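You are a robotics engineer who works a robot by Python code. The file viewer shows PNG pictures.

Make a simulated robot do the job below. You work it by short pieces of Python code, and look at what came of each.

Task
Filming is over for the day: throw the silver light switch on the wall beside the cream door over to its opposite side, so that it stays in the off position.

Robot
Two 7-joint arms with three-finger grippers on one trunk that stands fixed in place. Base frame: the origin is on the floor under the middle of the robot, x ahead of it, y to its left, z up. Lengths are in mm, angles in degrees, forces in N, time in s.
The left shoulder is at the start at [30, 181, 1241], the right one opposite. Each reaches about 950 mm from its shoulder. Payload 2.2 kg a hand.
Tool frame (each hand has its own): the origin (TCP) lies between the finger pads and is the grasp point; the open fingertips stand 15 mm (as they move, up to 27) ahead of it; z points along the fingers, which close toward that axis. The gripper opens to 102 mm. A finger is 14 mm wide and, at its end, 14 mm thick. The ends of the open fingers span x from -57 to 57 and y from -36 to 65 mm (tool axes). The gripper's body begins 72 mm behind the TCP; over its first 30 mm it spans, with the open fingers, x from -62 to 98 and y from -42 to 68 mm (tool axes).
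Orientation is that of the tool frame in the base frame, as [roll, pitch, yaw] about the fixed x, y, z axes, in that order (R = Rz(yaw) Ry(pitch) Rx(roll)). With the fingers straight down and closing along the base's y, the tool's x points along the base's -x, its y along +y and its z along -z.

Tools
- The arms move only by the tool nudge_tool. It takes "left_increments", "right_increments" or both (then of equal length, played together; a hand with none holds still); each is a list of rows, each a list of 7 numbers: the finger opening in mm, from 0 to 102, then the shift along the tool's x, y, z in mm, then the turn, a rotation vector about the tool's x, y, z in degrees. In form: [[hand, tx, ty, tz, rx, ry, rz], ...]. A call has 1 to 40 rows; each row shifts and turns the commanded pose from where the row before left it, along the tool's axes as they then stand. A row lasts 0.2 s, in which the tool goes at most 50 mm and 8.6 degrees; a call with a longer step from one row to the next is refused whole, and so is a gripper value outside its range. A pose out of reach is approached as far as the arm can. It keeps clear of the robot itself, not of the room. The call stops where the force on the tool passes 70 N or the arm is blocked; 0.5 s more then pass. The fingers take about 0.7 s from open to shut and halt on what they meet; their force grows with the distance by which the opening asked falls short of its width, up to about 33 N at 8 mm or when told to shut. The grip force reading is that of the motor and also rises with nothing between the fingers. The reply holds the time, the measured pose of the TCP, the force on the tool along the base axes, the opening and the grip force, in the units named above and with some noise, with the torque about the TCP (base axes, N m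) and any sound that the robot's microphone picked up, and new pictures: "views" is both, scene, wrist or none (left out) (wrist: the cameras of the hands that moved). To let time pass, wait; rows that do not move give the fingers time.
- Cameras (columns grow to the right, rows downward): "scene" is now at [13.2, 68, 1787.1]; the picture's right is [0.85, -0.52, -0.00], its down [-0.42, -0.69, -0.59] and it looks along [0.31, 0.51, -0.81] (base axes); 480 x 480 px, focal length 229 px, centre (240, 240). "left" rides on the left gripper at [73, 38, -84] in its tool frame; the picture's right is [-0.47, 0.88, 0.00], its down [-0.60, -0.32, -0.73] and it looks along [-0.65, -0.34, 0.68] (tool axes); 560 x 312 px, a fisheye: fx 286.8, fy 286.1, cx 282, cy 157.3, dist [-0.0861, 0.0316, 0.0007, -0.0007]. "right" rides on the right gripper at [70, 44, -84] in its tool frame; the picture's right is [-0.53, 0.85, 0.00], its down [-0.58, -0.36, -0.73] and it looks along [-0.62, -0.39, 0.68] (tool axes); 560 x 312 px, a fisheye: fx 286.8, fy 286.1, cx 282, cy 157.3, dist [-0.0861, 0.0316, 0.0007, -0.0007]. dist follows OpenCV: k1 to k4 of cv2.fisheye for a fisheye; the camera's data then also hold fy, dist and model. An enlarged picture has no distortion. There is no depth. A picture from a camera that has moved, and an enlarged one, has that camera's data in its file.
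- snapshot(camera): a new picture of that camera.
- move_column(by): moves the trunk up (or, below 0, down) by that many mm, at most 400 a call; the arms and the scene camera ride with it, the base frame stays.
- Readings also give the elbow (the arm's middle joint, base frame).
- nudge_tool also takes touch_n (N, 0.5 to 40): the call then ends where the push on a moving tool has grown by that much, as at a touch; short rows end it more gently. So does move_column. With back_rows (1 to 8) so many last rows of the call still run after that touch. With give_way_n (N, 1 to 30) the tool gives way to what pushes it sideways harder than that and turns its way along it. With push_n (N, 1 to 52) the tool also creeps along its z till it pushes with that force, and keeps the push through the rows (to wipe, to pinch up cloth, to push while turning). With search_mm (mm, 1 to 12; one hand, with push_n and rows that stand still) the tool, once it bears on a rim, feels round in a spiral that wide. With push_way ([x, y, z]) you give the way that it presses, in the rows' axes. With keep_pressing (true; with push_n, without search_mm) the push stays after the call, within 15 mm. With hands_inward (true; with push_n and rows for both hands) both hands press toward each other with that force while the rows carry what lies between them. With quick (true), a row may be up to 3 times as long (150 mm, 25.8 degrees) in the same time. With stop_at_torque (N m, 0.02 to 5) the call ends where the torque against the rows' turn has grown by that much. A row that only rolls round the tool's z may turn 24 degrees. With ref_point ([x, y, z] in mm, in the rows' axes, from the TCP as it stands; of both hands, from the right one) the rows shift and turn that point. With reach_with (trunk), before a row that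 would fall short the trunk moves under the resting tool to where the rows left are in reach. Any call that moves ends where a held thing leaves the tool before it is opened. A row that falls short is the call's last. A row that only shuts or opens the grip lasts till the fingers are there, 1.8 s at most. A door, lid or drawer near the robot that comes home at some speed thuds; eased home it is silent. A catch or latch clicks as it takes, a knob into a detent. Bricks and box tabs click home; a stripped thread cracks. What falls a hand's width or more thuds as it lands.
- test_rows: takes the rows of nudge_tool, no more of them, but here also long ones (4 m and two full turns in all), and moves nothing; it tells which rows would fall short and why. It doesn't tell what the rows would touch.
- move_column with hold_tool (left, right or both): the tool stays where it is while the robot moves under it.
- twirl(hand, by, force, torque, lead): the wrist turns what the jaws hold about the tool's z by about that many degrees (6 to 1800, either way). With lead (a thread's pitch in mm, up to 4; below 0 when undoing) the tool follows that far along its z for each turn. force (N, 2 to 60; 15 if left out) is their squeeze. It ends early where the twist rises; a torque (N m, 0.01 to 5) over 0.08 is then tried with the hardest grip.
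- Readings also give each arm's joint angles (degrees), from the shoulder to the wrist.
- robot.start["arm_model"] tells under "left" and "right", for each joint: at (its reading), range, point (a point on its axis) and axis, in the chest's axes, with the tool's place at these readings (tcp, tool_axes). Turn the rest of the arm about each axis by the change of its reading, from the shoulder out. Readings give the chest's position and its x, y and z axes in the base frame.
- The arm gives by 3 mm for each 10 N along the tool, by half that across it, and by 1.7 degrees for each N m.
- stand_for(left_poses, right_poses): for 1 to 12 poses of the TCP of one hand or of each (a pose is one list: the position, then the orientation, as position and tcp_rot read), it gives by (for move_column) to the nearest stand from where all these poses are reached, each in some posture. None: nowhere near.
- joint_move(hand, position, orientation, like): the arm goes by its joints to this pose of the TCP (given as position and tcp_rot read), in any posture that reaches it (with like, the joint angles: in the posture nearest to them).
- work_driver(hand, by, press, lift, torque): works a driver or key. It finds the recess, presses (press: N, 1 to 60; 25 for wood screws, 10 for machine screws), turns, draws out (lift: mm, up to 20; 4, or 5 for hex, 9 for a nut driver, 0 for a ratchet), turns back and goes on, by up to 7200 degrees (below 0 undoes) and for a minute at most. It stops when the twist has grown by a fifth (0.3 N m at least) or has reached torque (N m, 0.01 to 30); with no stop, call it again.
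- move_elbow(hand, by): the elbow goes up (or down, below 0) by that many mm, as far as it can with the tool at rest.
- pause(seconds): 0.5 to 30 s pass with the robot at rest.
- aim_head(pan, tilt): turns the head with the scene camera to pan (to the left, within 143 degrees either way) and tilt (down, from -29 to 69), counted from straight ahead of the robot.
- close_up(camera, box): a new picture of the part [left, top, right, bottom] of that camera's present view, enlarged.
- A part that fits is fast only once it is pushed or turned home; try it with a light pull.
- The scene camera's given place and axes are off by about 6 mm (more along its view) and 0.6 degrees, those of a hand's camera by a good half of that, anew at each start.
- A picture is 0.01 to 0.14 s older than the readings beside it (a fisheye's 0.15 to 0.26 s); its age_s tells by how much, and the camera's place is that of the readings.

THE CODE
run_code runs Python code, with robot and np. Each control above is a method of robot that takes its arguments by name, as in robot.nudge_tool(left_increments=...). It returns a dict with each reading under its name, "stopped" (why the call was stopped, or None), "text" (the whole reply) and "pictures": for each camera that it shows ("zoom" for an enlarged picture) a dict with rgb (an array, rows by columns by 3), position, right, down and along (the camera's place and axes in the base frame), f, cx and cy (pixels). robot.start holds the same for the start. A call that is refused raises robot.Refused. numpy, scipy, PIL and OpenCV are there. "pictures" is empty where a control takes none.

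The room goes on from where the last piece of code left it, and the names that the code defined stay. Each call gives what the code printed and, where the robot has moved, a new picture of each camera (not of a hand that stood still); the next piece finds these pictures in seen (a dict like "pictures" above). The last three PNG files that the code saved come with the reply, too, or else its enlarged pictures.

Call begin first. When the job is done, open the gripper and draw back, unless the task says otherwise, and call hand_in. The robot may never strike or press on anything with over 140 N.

Request:
begin()

```text
The code runs in /workdir/runs/start0.
time_s: 0.0
left_position: [349.8, 401.9, 1397.2]
left_tcp_rot: [-180.0, -0.1, -179.9]
left_contact_force: [0.3, -0.7, -0.4]
left_moment: [-0.02, 0.02, 0.05]
left_opening: 99.9
left_gripper_force: 0.1
left_joint angles: [12.9, -8.5, 0.5, 93.8, -19.5, 89.5, -13.5]
left_elbow: [14.6, 306.3, 1595.1]
right_position: [336.3, 68.5, 1356.2]
right_tcp_rot: [-179.8, 0.0, -180.0]
right_contact_force: [0.7, -0.4, -0.4]
right_moment: [-0.01, 0.0, 0.02]
right_opening: 99.5
right_gripper_force: 0.0
right_joint angles: [-49.1, 8.0, 14.6, 91.1, -13.1, 82.0, 52.7]
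right_elbow: [119.8, -204.8, 1597.9]
trunk travel left (down, up): [-325.0, 215.0]
chest position: [2.5, 1.9, 1239.6]
chest axes: [[1.0, 0.0004, -0.0018], [-0.0004, 1.0, -0.0013], [0.0018, 0.0013, 1.0]]
head pan, tilt: [58.6, 53.6]
at 0 s; pictures: scene, right, left
```

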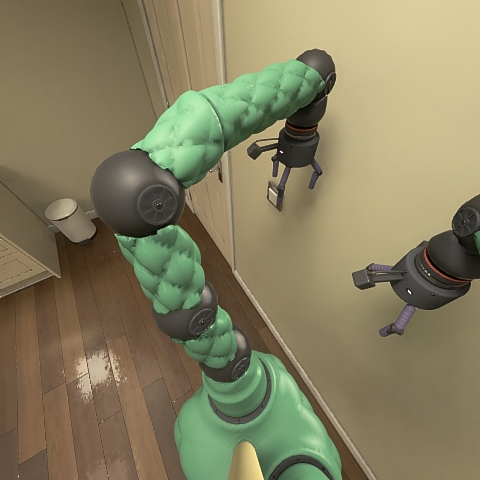

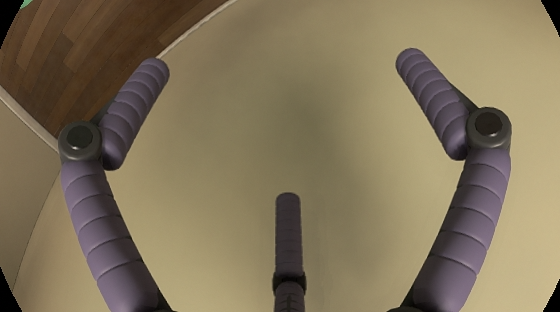

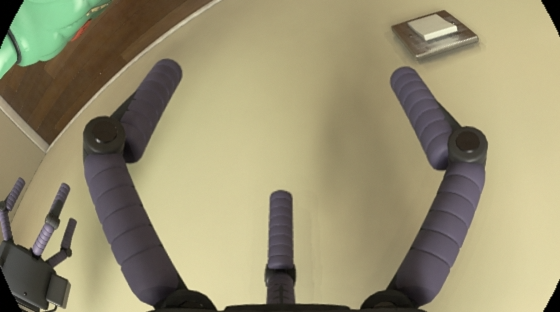

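```python
import json
from PIL import Image
s=robot.start
print(s.keys())
for k,p in s['pictures'].items():
    print(k,{a:(np.round(b,3).tolist() if not isinstance(b,str) else b) for a,b in p.items() if a!='rgb'})
print(s['arm_model'])
z1=robot.close_up(camera='left',box=[380,0,500,80])
z2=robot.close_up(camera='scene',box=[235,155,315,235])
for z in (z1,z2):
    p=z['pictures']['zoom'];print(p['rgb'].shape,{a:(np.round(b,3).tolist() if not isinstance(b,str) else b) for a,b in p.items() if a!='rgb'})
```

```text
dict_keys(['stopped', 'text', 'time_s', 'left_position', 'left_tcp_rot', 'left_contact_force', 'left_moment', 'left_opening', 'left_gripper_force', 'left_joint angles', 'left_elbow', 'right_position', 'right_tcp_rot', 'right_contact_force', 'right_moment', 'right_opening', 'right_gripper_force', 'right_joint angles', 'right_elbow', 'trunk travel left (down, up)', 'chest position', 'chest axes', 'head pan, tilt', 'pictures', 'arm_model'])
scene {'position': [13.2, 68.0, 1787.1], 'right': [0.854, -0.52, -0.001], 'down': [-0.42, -0.688, -0.591], 'along': [0.307, 0.505, -0.806], 'f': 229.2, 'cx': 240.0, 'cy': 240.0, 'age_s': 0.04}
right {'position': [266.8, 111.7, 1440.1], 'right': [0.534, 0.845, -0.002], 'down': [0.577, -0.363, 0.732], 'along': [0.618, -0.392, -0.682], 'f': 286.8, 'cx': 282.0, 'cy': 157.3, 'fy': 286.1, 'dist': [-0.086, 0.032, 0.001, -0.001], 'model': 'fisheye', 'age_s': 0.225}
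left {'position': [278.0, 439.5, 1483.3], 'right': [0.465, 0.886, -0.001], 'down': [0.604, -0.316, 0.731], 'along': [0.647, -0.34, -0.682], 'f': 286.8, 'cx': 282.0, 'cy': 157.3, 'fy': 286.1, 'dist': [-0.086, 0.032, 0.001, -0.001], 'model': 'fisheye', 'age_s': 0.242}
{'left': {'at': [12.93, -8.51, 0.47, 93.85, -19.53, 89.5, -13.54], 'range': [[-129.0, 129.0], [-84.0, 118.0], [-26.0, 95.0], [2.0, 147.0], [-164.0, 164.0], [-115.0, 115.0], [-172.0, 172.0]], 'point': [[28.1, 122.4, -155.8], [27.8, 179.7, 1.6], [0.5, 237.1, 177.7], [11.4, 304.7, 356.0], [116.1, 343.0, 391.2], [344.6, 398.2, 389.8], [344.7, 398.3, 319.8]], 'axis': [[-0.0016, 0.3417, 0.9398], [-0.2232, 0.916, -0.3334], [-0.2232, 0.916, -0.3334], [-0.2232, 0.916, -0.3334], [-0.9721, -0.2347, 0.0059], [-0.2347, 0.9721, 0.0009], [-0.0026, -0.0015, 1.0]], 'slides': [False, False, False, False, False, False, False], 'tcp': [345.1, 398.5, 161.3], 'tool_axes': [[-1.0, -0.0005, -0.0026], [-0.0005, 1.0, 0.0015], [0.0026, 0.0015, -1.0]]}, 'right': {'at': [-49.12, 7.97, 14.55, 91.12, -13.12, 81.97, 52.72], 'range': [[-129.0, 129.0], [-84.0, 118.0], [-26.0, 95.0], [2.0, 147.0], [-164.0, 164.0], [-115.0, 115.0], [-172.0, 172.0]], 'point': [[28.1, -125.2, -156.1], [27.8, -182.8, 1.2], [44.5, -228.2, 182.0], [114.1, -206.8, 358.6], [190.3, -120.8, 380.2], [331.3, 64.4, 347.9], [331.5, 64.5, 277.9]], 'axis': [[0.0016, 0.3441, -0.939], [-0.7565, 0.6146, 0.2239], [-0.7565, 0.6146, 0.2239], [-0.7565, 0.6146, 0.2239], [0.5999, 0.7883, -0.1371], [-0.7959, 0.6055, -0.001], [0.0025, 0.0015, -1.0]], 'slides': [False, False, False, False, False, False, False], 'tcp': [331.9, 64.8, 119.4], 'tool_axes': [[-1.0, -0.0004, -0.0025], [-0.0004, 1.0, 0.0015], [0.0025, 0.0015, -1.0]]}}
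(560, 560, 3) {'position': [278.0, 439.5, 1483.3], 'right': [0.465, 0.886, -0.001], 'down': [0.604, -0.316, 0.731], 'along': [0.647, -0.34, -0.682], 'f': 645.6, 'cx': -240.3, 'cy': 664.1, 'age_s': 0.242}
(480, 480, 3) {'position': [13.2, 68.0, 1787.1], 'right': [0.854, -0.52, -0.001], 'down': [-0.42, -0.688, -0.591], 'along': [0.307, 0.505, -0.806], 'f': 1375.5, 'cx': 30.0, 'cy': 510.0, 'age_s': 0.04}
at 0 s; pictures: 002_zoom.png, 003_zoom.png
```

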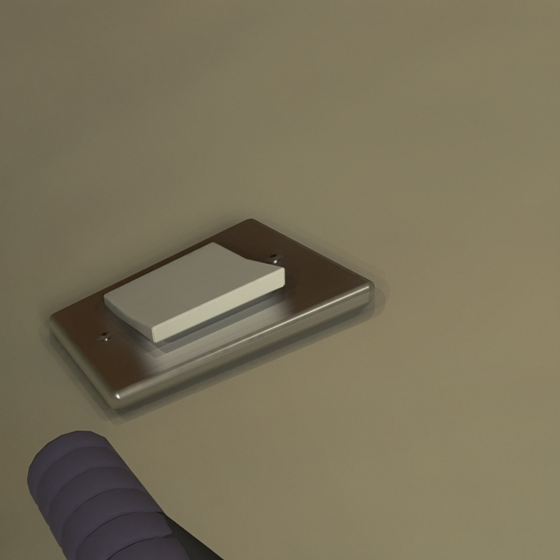

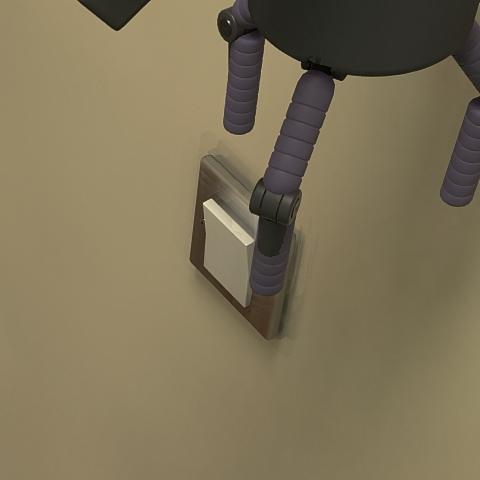

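```python
import cv2
from scipy.spatial.transform import Rotation as Rot
def ray(p,u,v):
    if p.get('model')=='fisheye':
        K=np.array([[p['f'],0,p['cx']],[0,p['fy'],p['cy']],[0,0,1]])
        x,y=cv2.fisheye.undistortPoints(np.array([[[u,v]]],float),K,np.array(p['dist'],float))[0,0]
    else:
        x=(u-p['cx'])/p['f'];y=(v-p['cy'])/p['f']
    d=np.array(p['right'])*x+np.array(p['down'])*y+np.array(p['along'])
    return np.array(p['position'],float),d/np.linalg.norm(d)
def tri(rs):
    A=np.zeros((3,3));b=np.zeros(3)
    for o,d in rs:
        M=np.eye(3)-np.outer(d,d);A+=M;b+=M@o
    X=np.linalg.solve(A,b)
    return X,[np.linalg.norm(np.cross(X-o,d)) for o,d in rs]
def proj(p,X):
    d=np.array(X)-np.array(p['position'])
    c=np.array([d@p['right'],d@p['down'],d@p['along']])
    if p.get('model')=='fisheye':
        K=np.array([[p['f'],0,p['cx']],[0,p['fy'],p['cy']],[0,0,1]])
        return cv2.fisheye.projectPoints(c.reshape(1,1,3),np.zeros(3),np.zeros(3),K,np.array(p['dist'],float))[0][0,0]
    return np.array([p['cx']+p['f']*c[0]/c[2],p['cy']+p['f']*c[1]/c[2]])
a=z1['pictures']['zoom'];b=z2['pictures']['zoom']
for n,ua,ub in [('top far',(371,284),(203,157)),('bot far',(250,219),(190,262)),('bot near',(52,317),(269,338)),('rock top far',(284,268),(203,203)),('rock top near',(153,329),(248,244)),('rock bot near',(104,296),(246,306))]:
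    X,e=tri([ray(a,*ua),ray(b,*ub)]);print(n,X.round(1),np.round(e,1))
sc=s['pictures']['scene']
for uv in [(236,272),(300,370),(375,478),(267,318)]:
    o,d=ray(sc,*uv);print(uv,(o+d*(80-o[2])/d[2]).round(0),(o+d*(0-o[2])/d[2]).round(0))
Image.fromarray(sc['rgb']).resize((1200,1200),Image.LANCZOS).save('sc.png')
```

```text
top far [ 453.7  596.8 1226. ] [6.2 6.2]
bot far [ 453.   596.6 1139.5] [6.4 6.4]
bot near [ 454.7  511.4 1140.1] [6.5 6.5]
rock top far [ 441.5  576.3 1210.5] [5.7 5.7]
rock top near [ 443.3  532.1 1209.5] [5.9 5.9]
rock bot near [ 448.5  530.8 1155.7] [6.4 6.4]
(236, 272) [462. 871.  80.] [483. 909.   0.]
(300, 370) [450.  36.  80.] [471.  35.   0.]
(375, 478) [ 463. -552.   80.] [ 484. -581.    0.]
(267, 318) [462. 423.  80.] [483. 440.   0.]
at 0 s; pictures: sc.png
```

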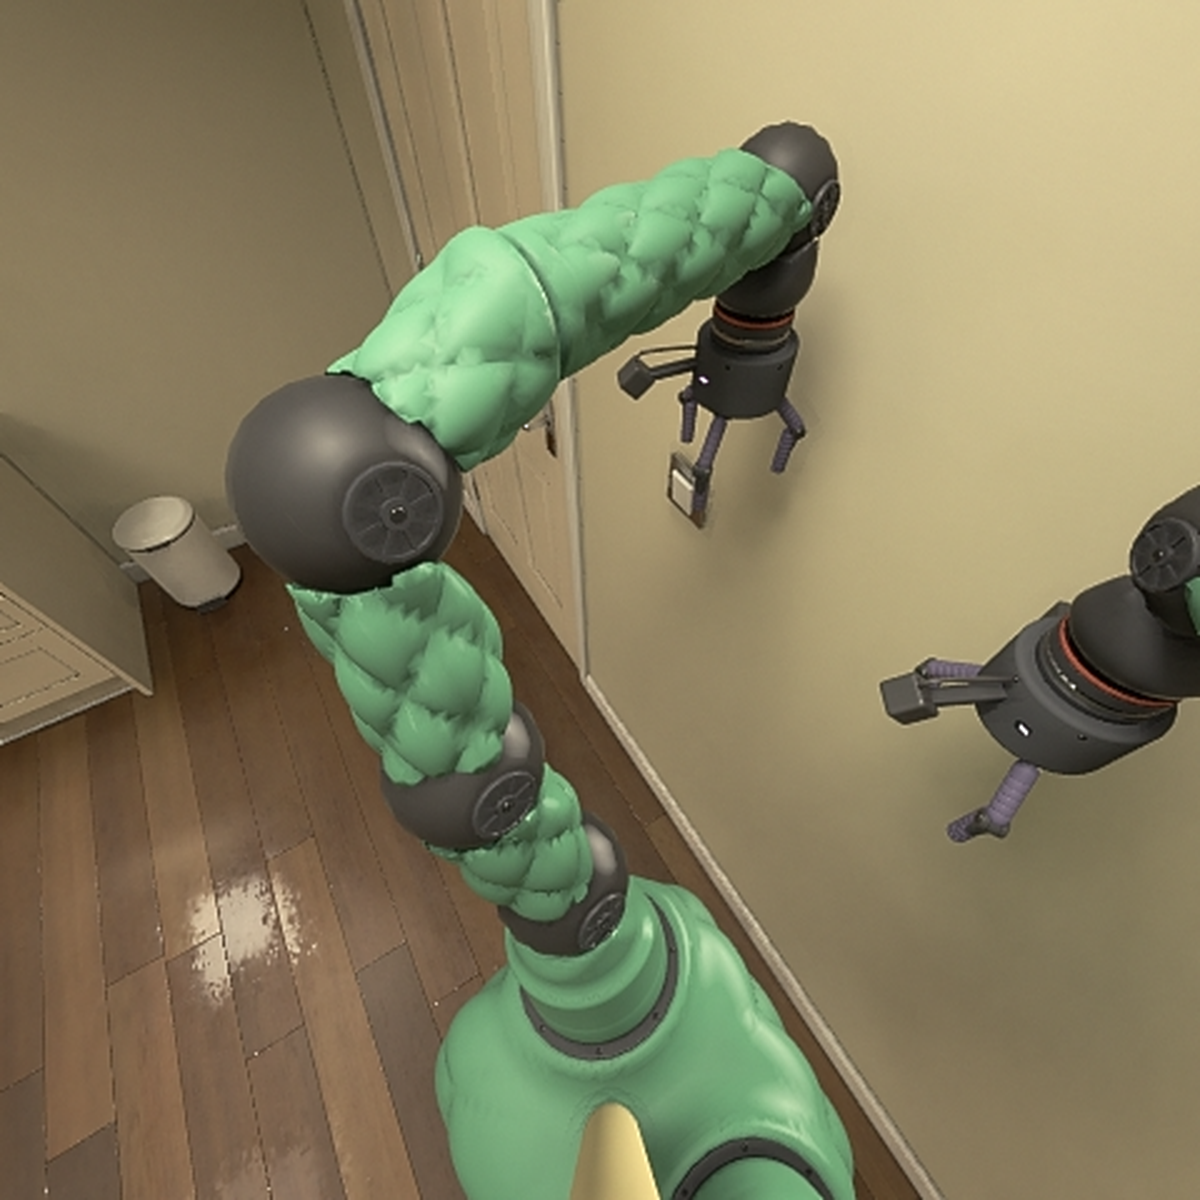

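```python
last=s
def pose(r,h='left'):
    return np.array(r[h+'_position'],float),Rot.from_euler('xyz',r[h+'_tcp_rot'],degrees=True).as_matrix()
def rows_to(p0,R0,p1,R1,g,mm=25,deg=5):
    rv=Rot.from_matrix(R0.T@R1).as_rotvec()
    n=int(max(1,np.ceil(np.linalg.norm(p1-p0)/mm),np.ceil(np.degrees(np.linalg.norm(rv))/deg)))
    rows=[];R=R0.copy();dp=(p1-p0)/n
    for i in range(n):
        rows.append([float(g)]+(R.T@dp).tolist()+np.degrees(rv/n).tolist())
        R=R@Rot.from_rotvec(rv/n).as_matrix()
    return rows
def Rpress(tilt,roll=-27.5):
    t=np.radians(tilt)
    z=np.array([np.cos(t),0,-np.sin(t)]);y=np.array([0,1.,0]);x=np.cross(y,z)
    return np.c_[x,y,z]@Rot.from_euler('z',roll,degrees=True).as_matrix()
p0,R0=pose(s)
R1=Rpress(20)
print(R1.round(3), R1@np.array([73,38,0]))
rows=rows_to(p0,R0,np.array([330,555,1230.]),R1,100)
print(len(rows),robot.test_rows(left_increments=rows)['text'])
rows2=rows+rows_to(np.array([330,555,1230.]),R1,np.array([430,555,1190.]),R1,100)
print(robot.test_rows(left_increments=rows2)['text'])
r=robot.aim_head(pan=60,tilt=20)
Image.fromarray(r['pictures']['scene']['rgb']).resize((960,960),Image.LANCZOS).save('a.png')
r=robot.aim_head(pan=-20,tilt=35)
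Image.fromarray(r['pictures']['scene']['rgb']).resize((960,960),Image.LANCZOS).save('b.png')
last=robot.aim_head(pan=50,tilt=43)
```

```text
[[-0.303 -0.158  0.94 ]
 [-0.462  0.887  0.   ]
 [-0.834 -0.434 -0.342]] [-2.81476552e+01 -1.23710539e-03 -7.73350471e+01]
15 every row is in reach
every row is in reach
at 5 s; pictures: scene, a.png, b.png
```

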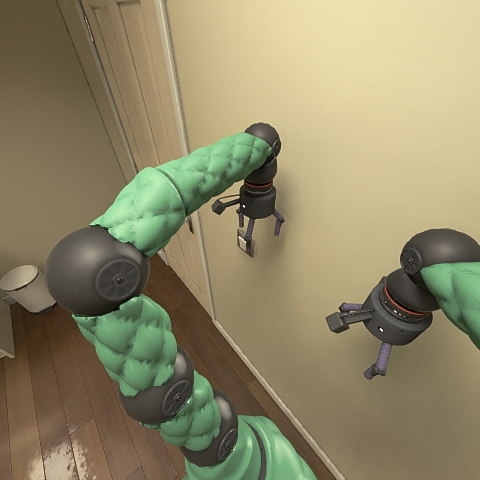

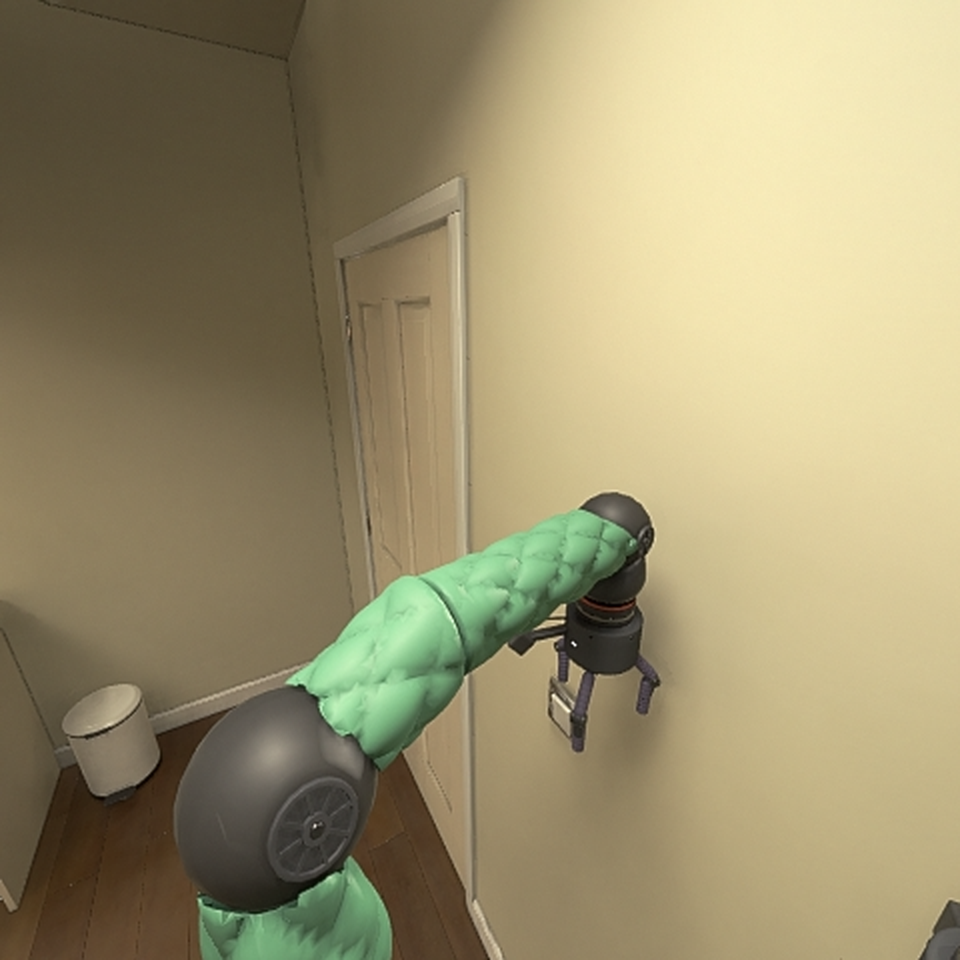

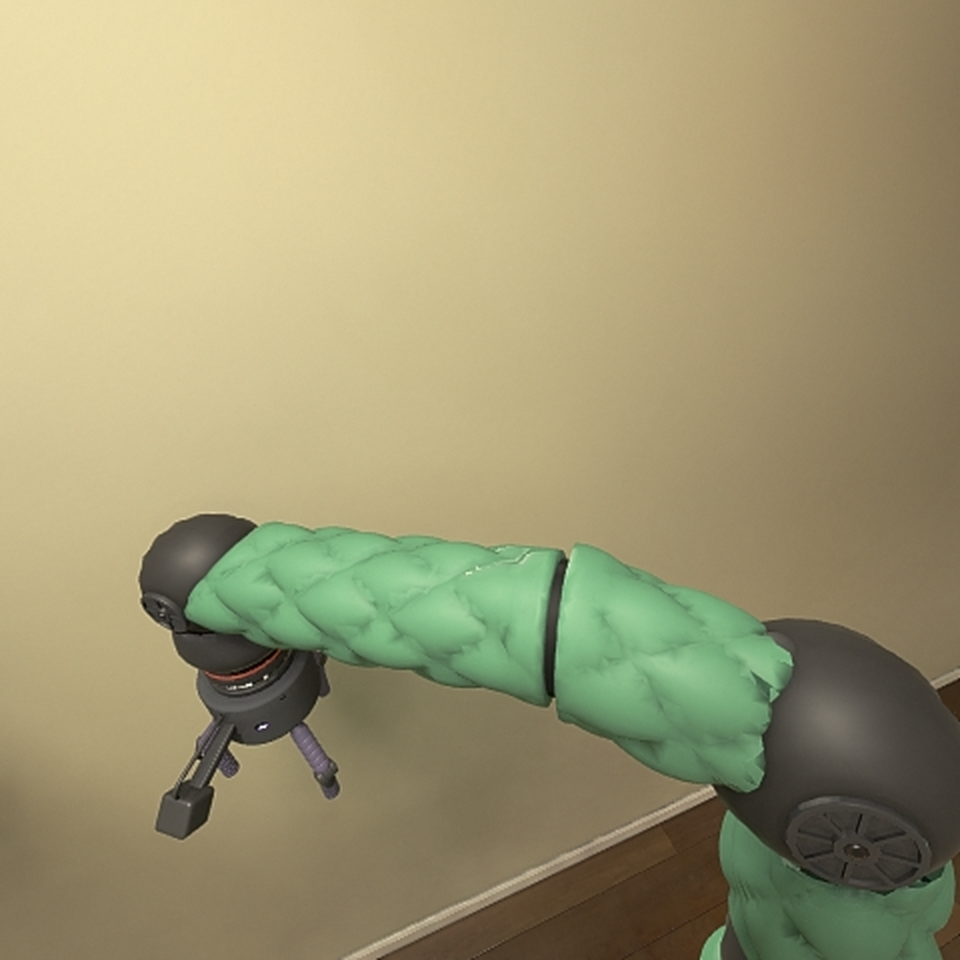

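```python
def show(r):
    print({k:r[k] for k in r if k.startswith('left') or k in('stopped','time_s')})
p0,R0=pose(last)
rows=rows_to(p0,R0,np.array([330,555,1230.]),R1,100)
last=robot.nudge_tool(left_increments=rows,views='both');print(last['text'])
```

```text
time_s: 9.7
left_position: [326.6, 553.8, 1232.0]
left_tcp_rot: [-128.4, 56.5, -123.4]
left_contact_force: [-0.1, -0.1, 0.0]
left_moment: [-0.03, 0.03, 0.01]
left_opening: 99.9
left_gripper_force: 0.1
left_joint angles: [76.1, -14.6, 25.5, 113.4, 85.3, 62.5, -113.6]
left_elbow: [37.5, 327.1, 1567.7]
right_position: [336.4, 68.4, 1356.4]
right_tcp_rot: [-179.8, 0.0, -180.0]
right_contact_force: [0.1, 0.8, -1.4]
right_moment: [0.0, 0.0, 0.02]
right_opening: 99.5
right_gripper_force: 0.1
right_joint angles: [-49.0, 8.0, 14.5, 91.1, -13.1, 82.1, 52.6]
right_elbow: [119.8, -204.8, 1597.9]
left joints allow a turn about the tool's z of: [60.0, -290.0]
trunk travel left (down, up): [-325.0, 215.0]
chest position: [2.1, 2.3, 1239.6]
chest axes: [[1.0, 0.0, -0.0015], [0.0, 1.0, -0.0016], [0.0015, 0.0016, 1.0]]
head pan, tilt: [49.9, 43.0]
at 10 s; pictures: scene, left
```

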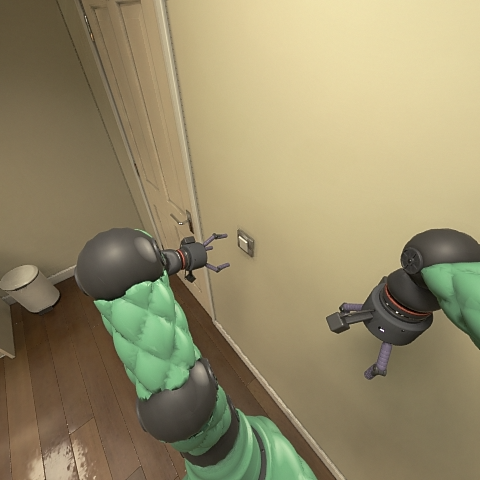

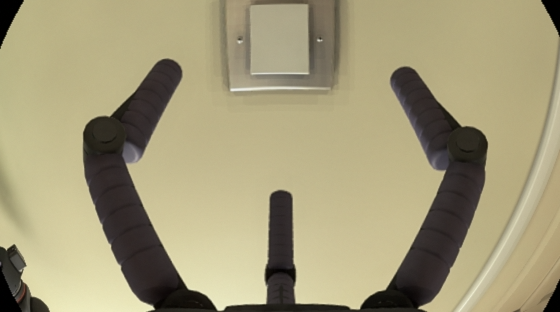

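```python
z3=robot.close_up(camera='left',box=[215,0,345,130])['pictures']['zoom']
z4=robot.close_up(camera='scene',box=[220,218,270,268])['pictures']['zoom']
L1=seen['left']
last=robot.nudge_tool(left_increments=[[0,0,0,0,0,0,0]]*3,views='wrist');show(last)
```

```text
{'stopped': None, 'time_s': 11.3, 'left_position': [326.0, 553.4, 1233.0], 'left_tcp_rot': [-128.6, 56.2, -123.5], 'left_contact_force': [-0.2, -0.9, -0.2], 'left_mean force': [0.1, 0.1, 0.16], 'left_moment': [0.02, 0.0, -0.01], 'left_opening': 0.1, 'left_gripper_force': 33.3, 'left_joint angles': [76.1, -14.7, 25.4, 113.5, 85.1, 62.4, -113.2], 'left_elbow': [36.7, 326.4, 1569.4], "left joints allow a turn about the tool's z of": [60.0, -290.0]}
at 11 s; pictures: scene, left, 012_zoom.png, 013_zoom.png
```

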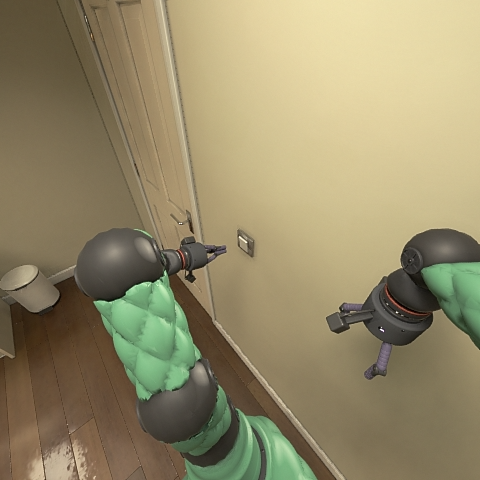

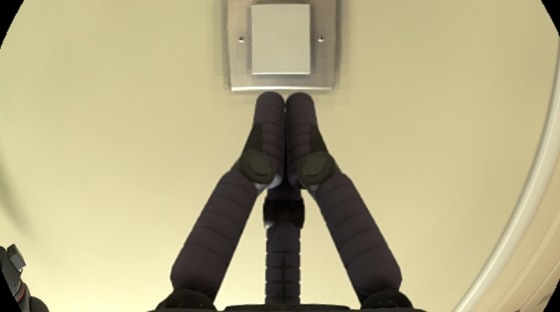

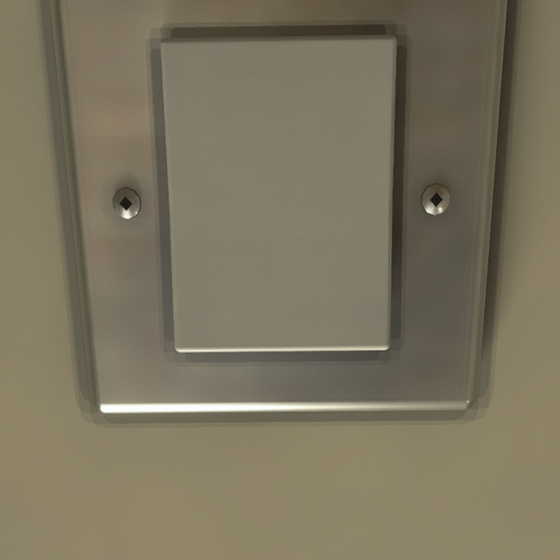

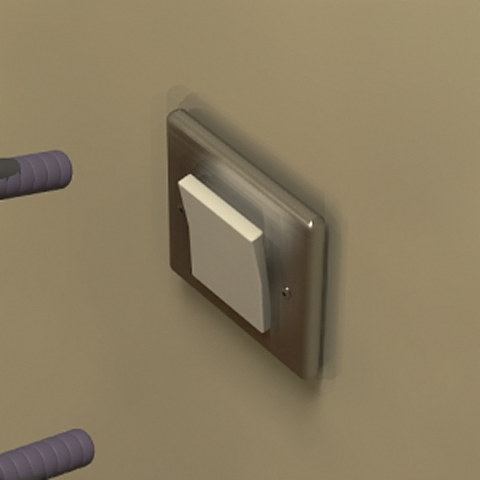

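```python
for n,ua,u3,u4 in [('rock top near',(153,329),(177,350),(253,241)),('rock top far',(284,268),(389,348),(178,182)),('rock bot near',(104,296),(161,42),(263,334)),('rock bot far',(213,243),(395,39),(193,275)),('screw near',(104,337),(126,203),(286,292)),('screw far',(274,259),(435,199),(181,209))]:
    X,e=tri([ray(a,*ua),ray(z3,*u3)]);X2,e2=tri([ray(z4,*u4),ray(z3,*u3)]);print(n,X.round(1),np.round(e,1),X2.round(1),np.round(e2,1))
z5=robot.close_up(camera='scene',box=[195,215,265,285])['pictures']['zoom']
z6=robot.close_up(camera='left',box=[225,60,345,180])['pictures']['zoom']
p,R=pose(last)
for t in (0,10,20,27):
    print(t,proj(z6,p+R[:,2]*t).round(0),proj(z5,p+R[:,2]*t).round(0))
```

```text
rock top near [ 430.7  530.1 1220.3] [0.5 0.5] [ 439.1  525.6 1218.9] [5.1 5.1]
rock top far [ 430.1  573.3 1220.1] [0.4 0.4] [ 437.9  570.2 1218.5] [5.1 5.1]
rock bot near [ 436.8  529.8 1166.2] [0.1 0.1] [ 446.7  525.2 1162.4] [4.7 4.7]
rock bot far [ 436.5  573.2 1166. ] [0. 0.] [ 446.4  570.  1162.1] [5.1 5.1]
screw near [ 440.2  520.5 1193.4] [0.4 0.4] [ 449.7  516.  1191.2] [4.4 4.4]
screw far [ 440.2  582.8 1193.1] [0.1 0.1] [ 448.   579.8 1190.7] [4.7 4.7]
0 [276. 420.] [144. 235.]
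10 [276. 348.] [159. 231.]
20 [275. 285.] [174. 227.]
27 [275. 244.] [185. 225.]
at 11 s; pictures: 016_zoom.png, 017_zoom.png
```

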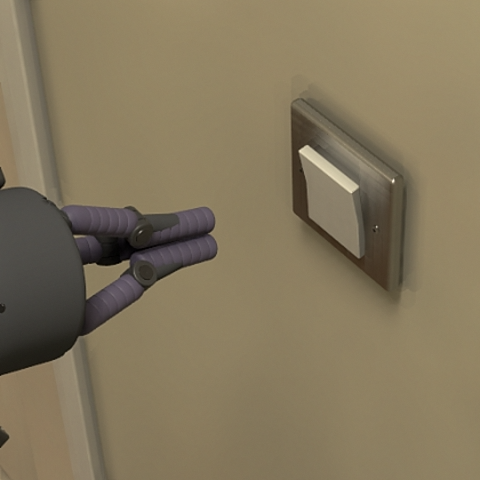

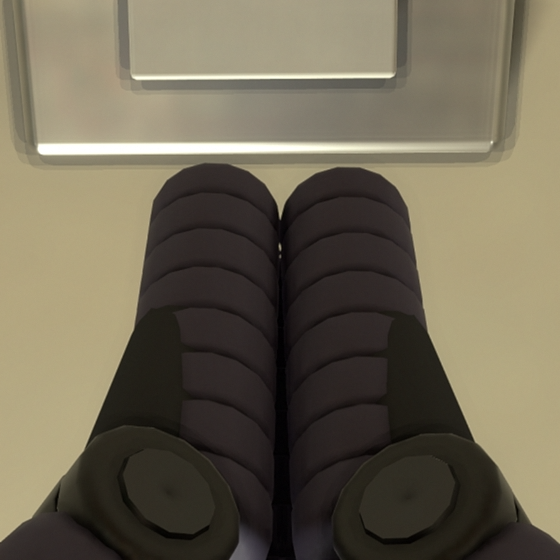

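```python
for uv in [(215,225),(346,228)]:
    o,d=ray(z6,*uv); o2,d2=ray(z6,uv[0]+63,uv[1]); ang=np.arccos(d@d2); X=o+d*7/np.sin(ang); print((R.T@(X-p)).round(1))
p0,R0=pose(last)
rows=rows_to(p0,R0,np.array([385,551.6,1210.]),R1,0,mm=10)
last=robot.nudge_tool(left_increments=rows+[[0]*7]*2,views='wrist');show(last)
z7=robot.close_up(camera='left',box=[190,0,370,180])['pictures']['zoom']
z8=robot.close_up(camera='scene',box=[210,215,270,275])['pictures']['zoom']
```

```text
[ 2.9 -5.9 30.6]
[-4.6  6.6 31.1]
{'stopped': None, 'time_s': 13.2, 'left_position': [387.5, 552.6, 1208.5], 'left_tcp_rot': [-127.5, 56.6, -122.7], 'left_contact_force': [0.7, -0.3, -0.5], 'left_mean force': [0.37, 0.34, -0.44], 'left_moment': [0.01, -0.02, 0.01], 'left_opening': 0.1, 'left_gripper_force': 32.7, 'left_joint angles': [67.0, -10.1, 28.1, 109.4, 92.7, 55.5, -117.0], 'left_elbow': [54.4, 354.7, 1550.8], "left joints allow a turn about the tool's z of": [60.0, -290.0]}
at 13 s; pictures: scene, left, 019_zoom.png, 020_zoom.png
```

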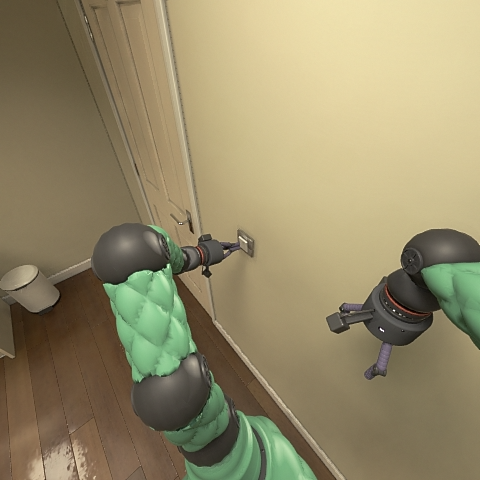

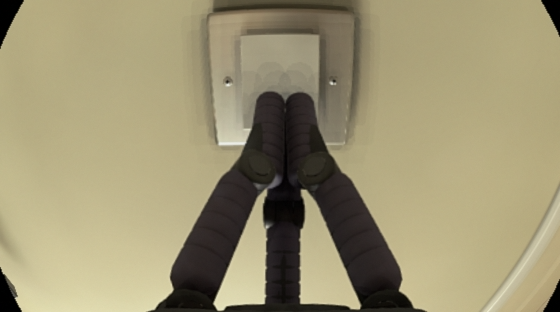

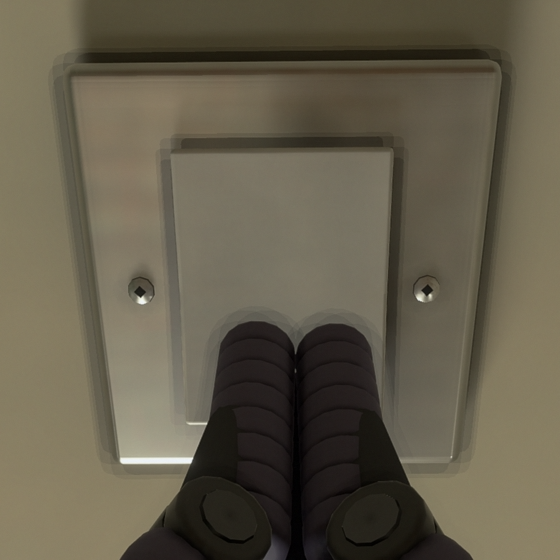

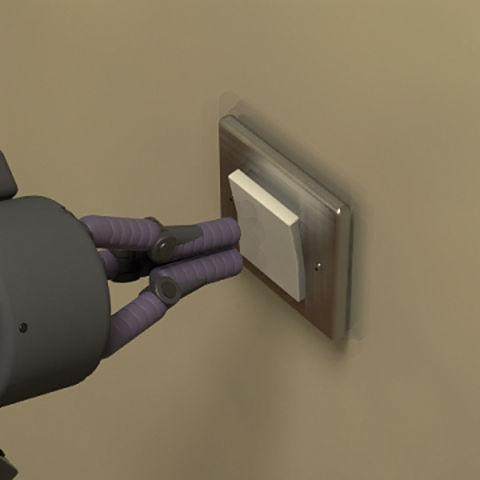

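```python
for n,u7,u3,ua in [('rock top near',(188,423),(177,350),(153,329)),('rock bot near',(171,153),(161,42),(104,296)),('rock bot far',(393,150),(395,39),(213,243)),('screw near',(141,290),(126,203),(104,337)),('screw far',(426,289),(435,199),(274,259))]:
    X,e=tri([ray(z7,*u7),ray(z3,*u3),ray(a,*ua)]);print(n,X.round(1),np.round(e,1))
p0,R0=pose(last)
def step(d,g=0):
    return [g]+(R0.T@np.array(d,float)).tolist()+[0,0,0]
last=robot.nudge_tool(left_increments=[step([0,-0.7,2])]*2+[[0]*7]*2);show(last)
last=robot.nudge_tool(left_increments=[step([1.0,0,0])]*34,touch_n=2,views='wrist');print(last['text'])
z8=robot.close_up(camera='scene',box=[215,215,270,270])['pictures']['zoom']
```

```text
rock top near [ 430.8  530.1 1220.3] [0.1 0.5 0.4]
rock bot near [ 436.6  529.7 1166.4] [0.3 0.3 0. ]
rock bot far [ 436.4  572.9 1166. ] [0.5 0.3 0.2]
screw near [ 440.2  520.5 1193.4] [0.1 0.4 0.4]
screw far [ 440.1  582.4 1193.2] [0.7 0.3 0.4]
{'stopped': None, 'time_s': 14.1, 'left_position': [388.1, 551.0, 1213.7], 'left_tcp_rot': [-127.5, 56.6, -122.7], 'left_contact_force': [-0.1, -0.5, 0.0], 'left_mean force': [-0.36, -0.13, -0.09], 'left_moment': [0.03, -0.01, -0.01], 'left_opening': 0.1, 'left_gripper_force': 33.2, 'left_joint angles': [66.8, -10.6, 27.9, 109.7, 92.5, 55.3, -116.5], 'left_elbow': [52.3, 355.4, 1550.3], "left joints allow a turn about the tool's z of": [60.0, -290.0]}
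time_s: 18.9
left_position: [405.1, 551.9, 1214.0]
left_tcp_rot: [-127.5, 56.6, -122.7]
left_contact_force: [0.0, -0.3, 0.2]
left_moment: [0.02, -0.05, -0.02]
left_opening: 0.1
left_gripper_force: 33.3
left_joint angles: [64.2, -9.7, 28.0, 108.4, 94.0, 53.2, -116.3]
left_elbow: [59.6, 354.6, 1548.7]
right_position: [336.5, 68.3, 1356.3]
right_tcp_rot: [-179.8, 0.0, -180.0]
right_contact_force: [0.2, -0.3, 0.1]
right_moment: [0.01, 0.0, -0.04]
right_opening: 99.5
right_gripper_force: 0.0
right_joint angles: [-49.0, 8.0, 14.5, 91.1, -13.1, 82.1, 52.6]
right_elbow: [119.8, -204.8, 1597.9]
left joints allow a turn about the tool's z of: [60.0, -290.0]
trunk travel left (down, up): [-325.0, 215.0]
chest position: [2.4, 2.4, 1239.6]
chest axes: [[1.0, 0.0, -0.0017], [0.0, 1.0, -0.0017], [0.0017, 0.0017, 1.0]]
head pan, tilt: [49.9, 43.0]
heard: click
stopped in row 21 (left hand): the force on the tool changed by as much as was asked; the commanded pose now lies on the row's line, as far along as the tool got
at 19 s; pictures: scene, left, 024_zoom.png
```

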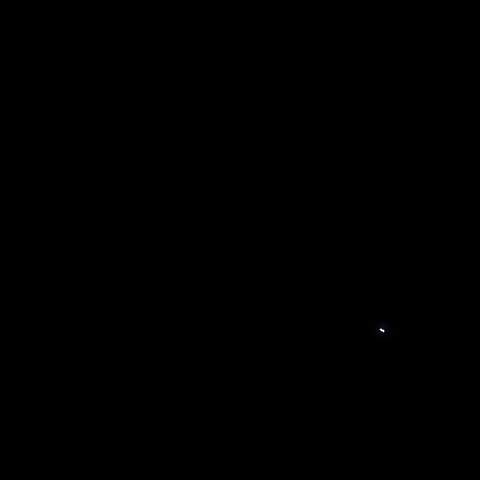

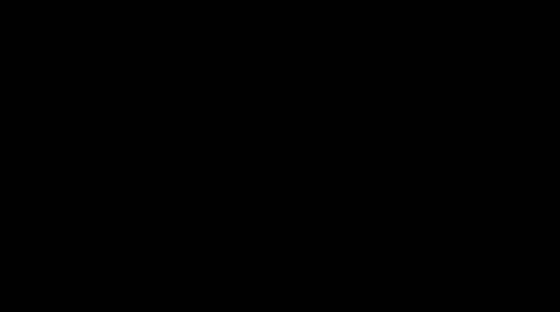

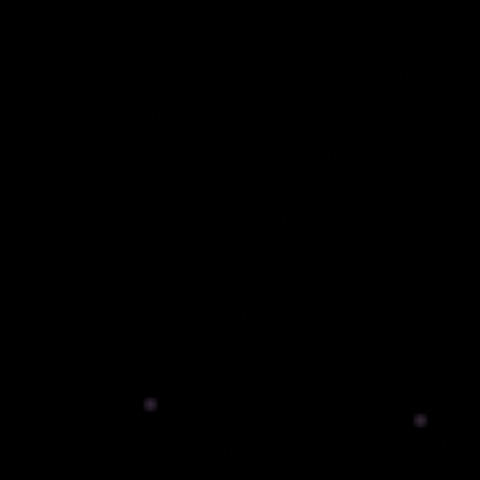

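```python
p0,R0=pose(last)
last=robot.nudge_tool(left_increments=[step([-4,0,0])]*2+[step([-12,0,0])]*7);show(last);print([l for l in last['text'].split('\n') if 'heard' in l])
last=robot.nudge_tool(left_increments=[[100,0,0,0,0,0,0]]*3);show(last);print([l for l in last['text'].split('\n') if 'heard' in l])
last=robot.pause(seconds=5);print(last['text'])
ims=[]
for cam,box in (('scene',[220,218,270,268]),('left',[215,0,345,130])):
    z=robot.close_up(camera=cam,box=box)['pictures']['zoom']['rgb'];print(cam,z.mean(),z.max())
    g=cv2.GaussianBlur(z.astype(np.float32).mean(2),(0,0),3)
    lo,hi=np.percentile(g,[1,99]);Image.fromarray(np.clip((g-lo)/(hi-lo+1e-6)*255,0,255).astype(np.uint8)).save(cam+'_gain.png')
```

```text
{'stopped': None, 'time_s': 21.1, 'left_position': [314.2, 549.3, 1213.0], 'left_tcp_rot': [-127.5, 56.6, -122.7], 'left_contact_force': [-0.7, 0.0, 0.4], 'left_moment': [0.01, 0.0, -0.02], 'left_opening': 0.1, 'left_gripper_force': 33.2, 'left_joint angles': [78.4, -14.5, 28.7, 113.4, 85.9, 64.5, -117.3], 'left_elbow': [40.0, 336.3, 1562.3], "left joints allow a turn about the tool's z of": [60.0, -290.0]}
[]
{'stopped': None, 'time_s': 22.8, 'left_position': [314.2, 549.1, 1212.9], 'left_tcp_rot': [-127.4, 56.7, -122.6], 'left_contact_force': [0.0, 0.6, -0.8], 'left_mean force': [0.08, -0.04, 0.06], 'left_moment': [0.01, -0.01, -0.01], 'left_opening': 97.8, 'left_gripper_force': 0.1, 'left_joint angles': [78.5, -14.5, 28.8, 113.4, 85.9, 64.6, -117.4], 'left_elbow': [40.0, 336.3, 1562.3], "left joints allow a turn about the tool's z of": [60.0, -290.0]}
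[]
time_s: 27.8
left_position: [314.2, 549.1, 1212.9]
left_tcp_rot: [-127.4, 56.7, -122.6]
left_contact_force: [-0.2, 0.7, 0.4]
left_mean force: [-0.04, 0.08, 0.07]
left_moment: [-0.02, 0.03, -0.01]
left_opening: 97.8
left_gripper_force: 0.1
left_joint angles: [78.5, -14.6, 28.8, 113.4, 85.9, 64.6, -117.4]
left_elbow: [40.0, 336.3, 1562.3]
right_position: [336.4, 68.4, 1356.4]
right_tcp_rot: [-179.8, 0.0, -180.0]
right_contact_force: [0.4, -0.1, 0.8]
right_mean force: [-0.1, -0.01, 0.01]
right_moment: [0.0, -0.01, -0.02]
right_opening: 99.5
right_gripper_force: 0.0
right_joint angles: [-49.0, 8.0, 14.5, 91.1, -13.1, 82.1, 52.6]
right_elbow: [119.8, -204.8, 1597.9]
trunk travel left (down, up): [-325.0, 215.0]
chest position: [2.0, 2.7, 1239.3]
chest axes: [[1.0, 0.0, -0.0015], [0.0, 1.0, -0.0016], [0.0015, 0.0016, 1.0]]
head pan, tilt: [49.9, 43.0]
scene 0.265853587962963 4
left 0.2587404336734694 3
at 28 s; pictures: scene, left, scene_gain.png, left_gain.png
```

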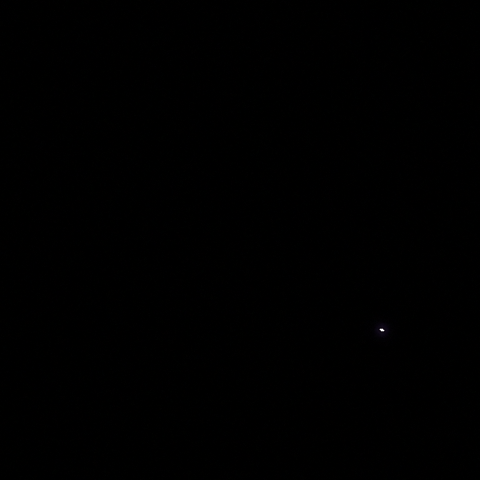

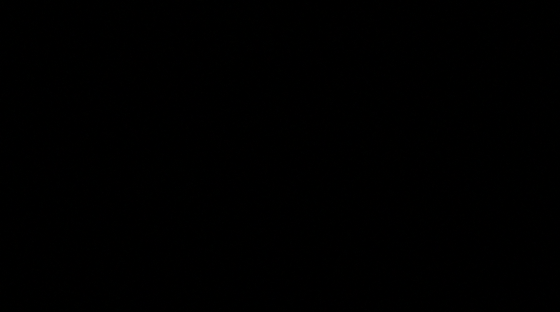

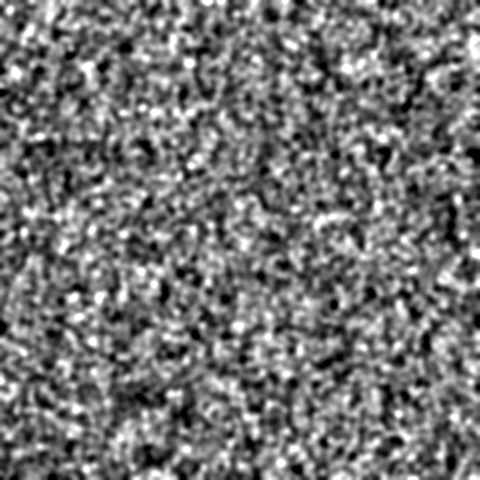

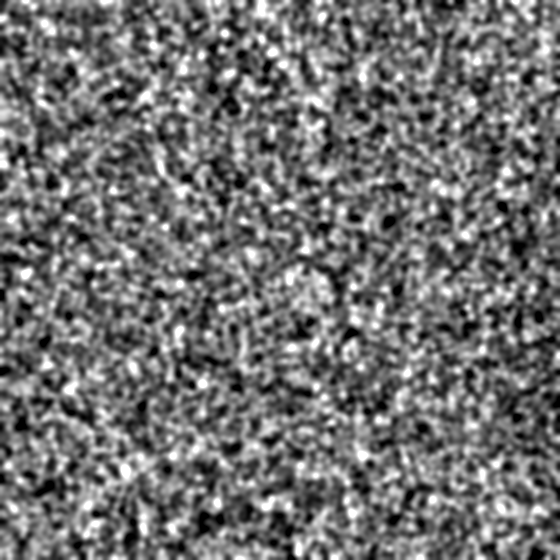

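Request:
hand_in()

```text
Handed in.
```

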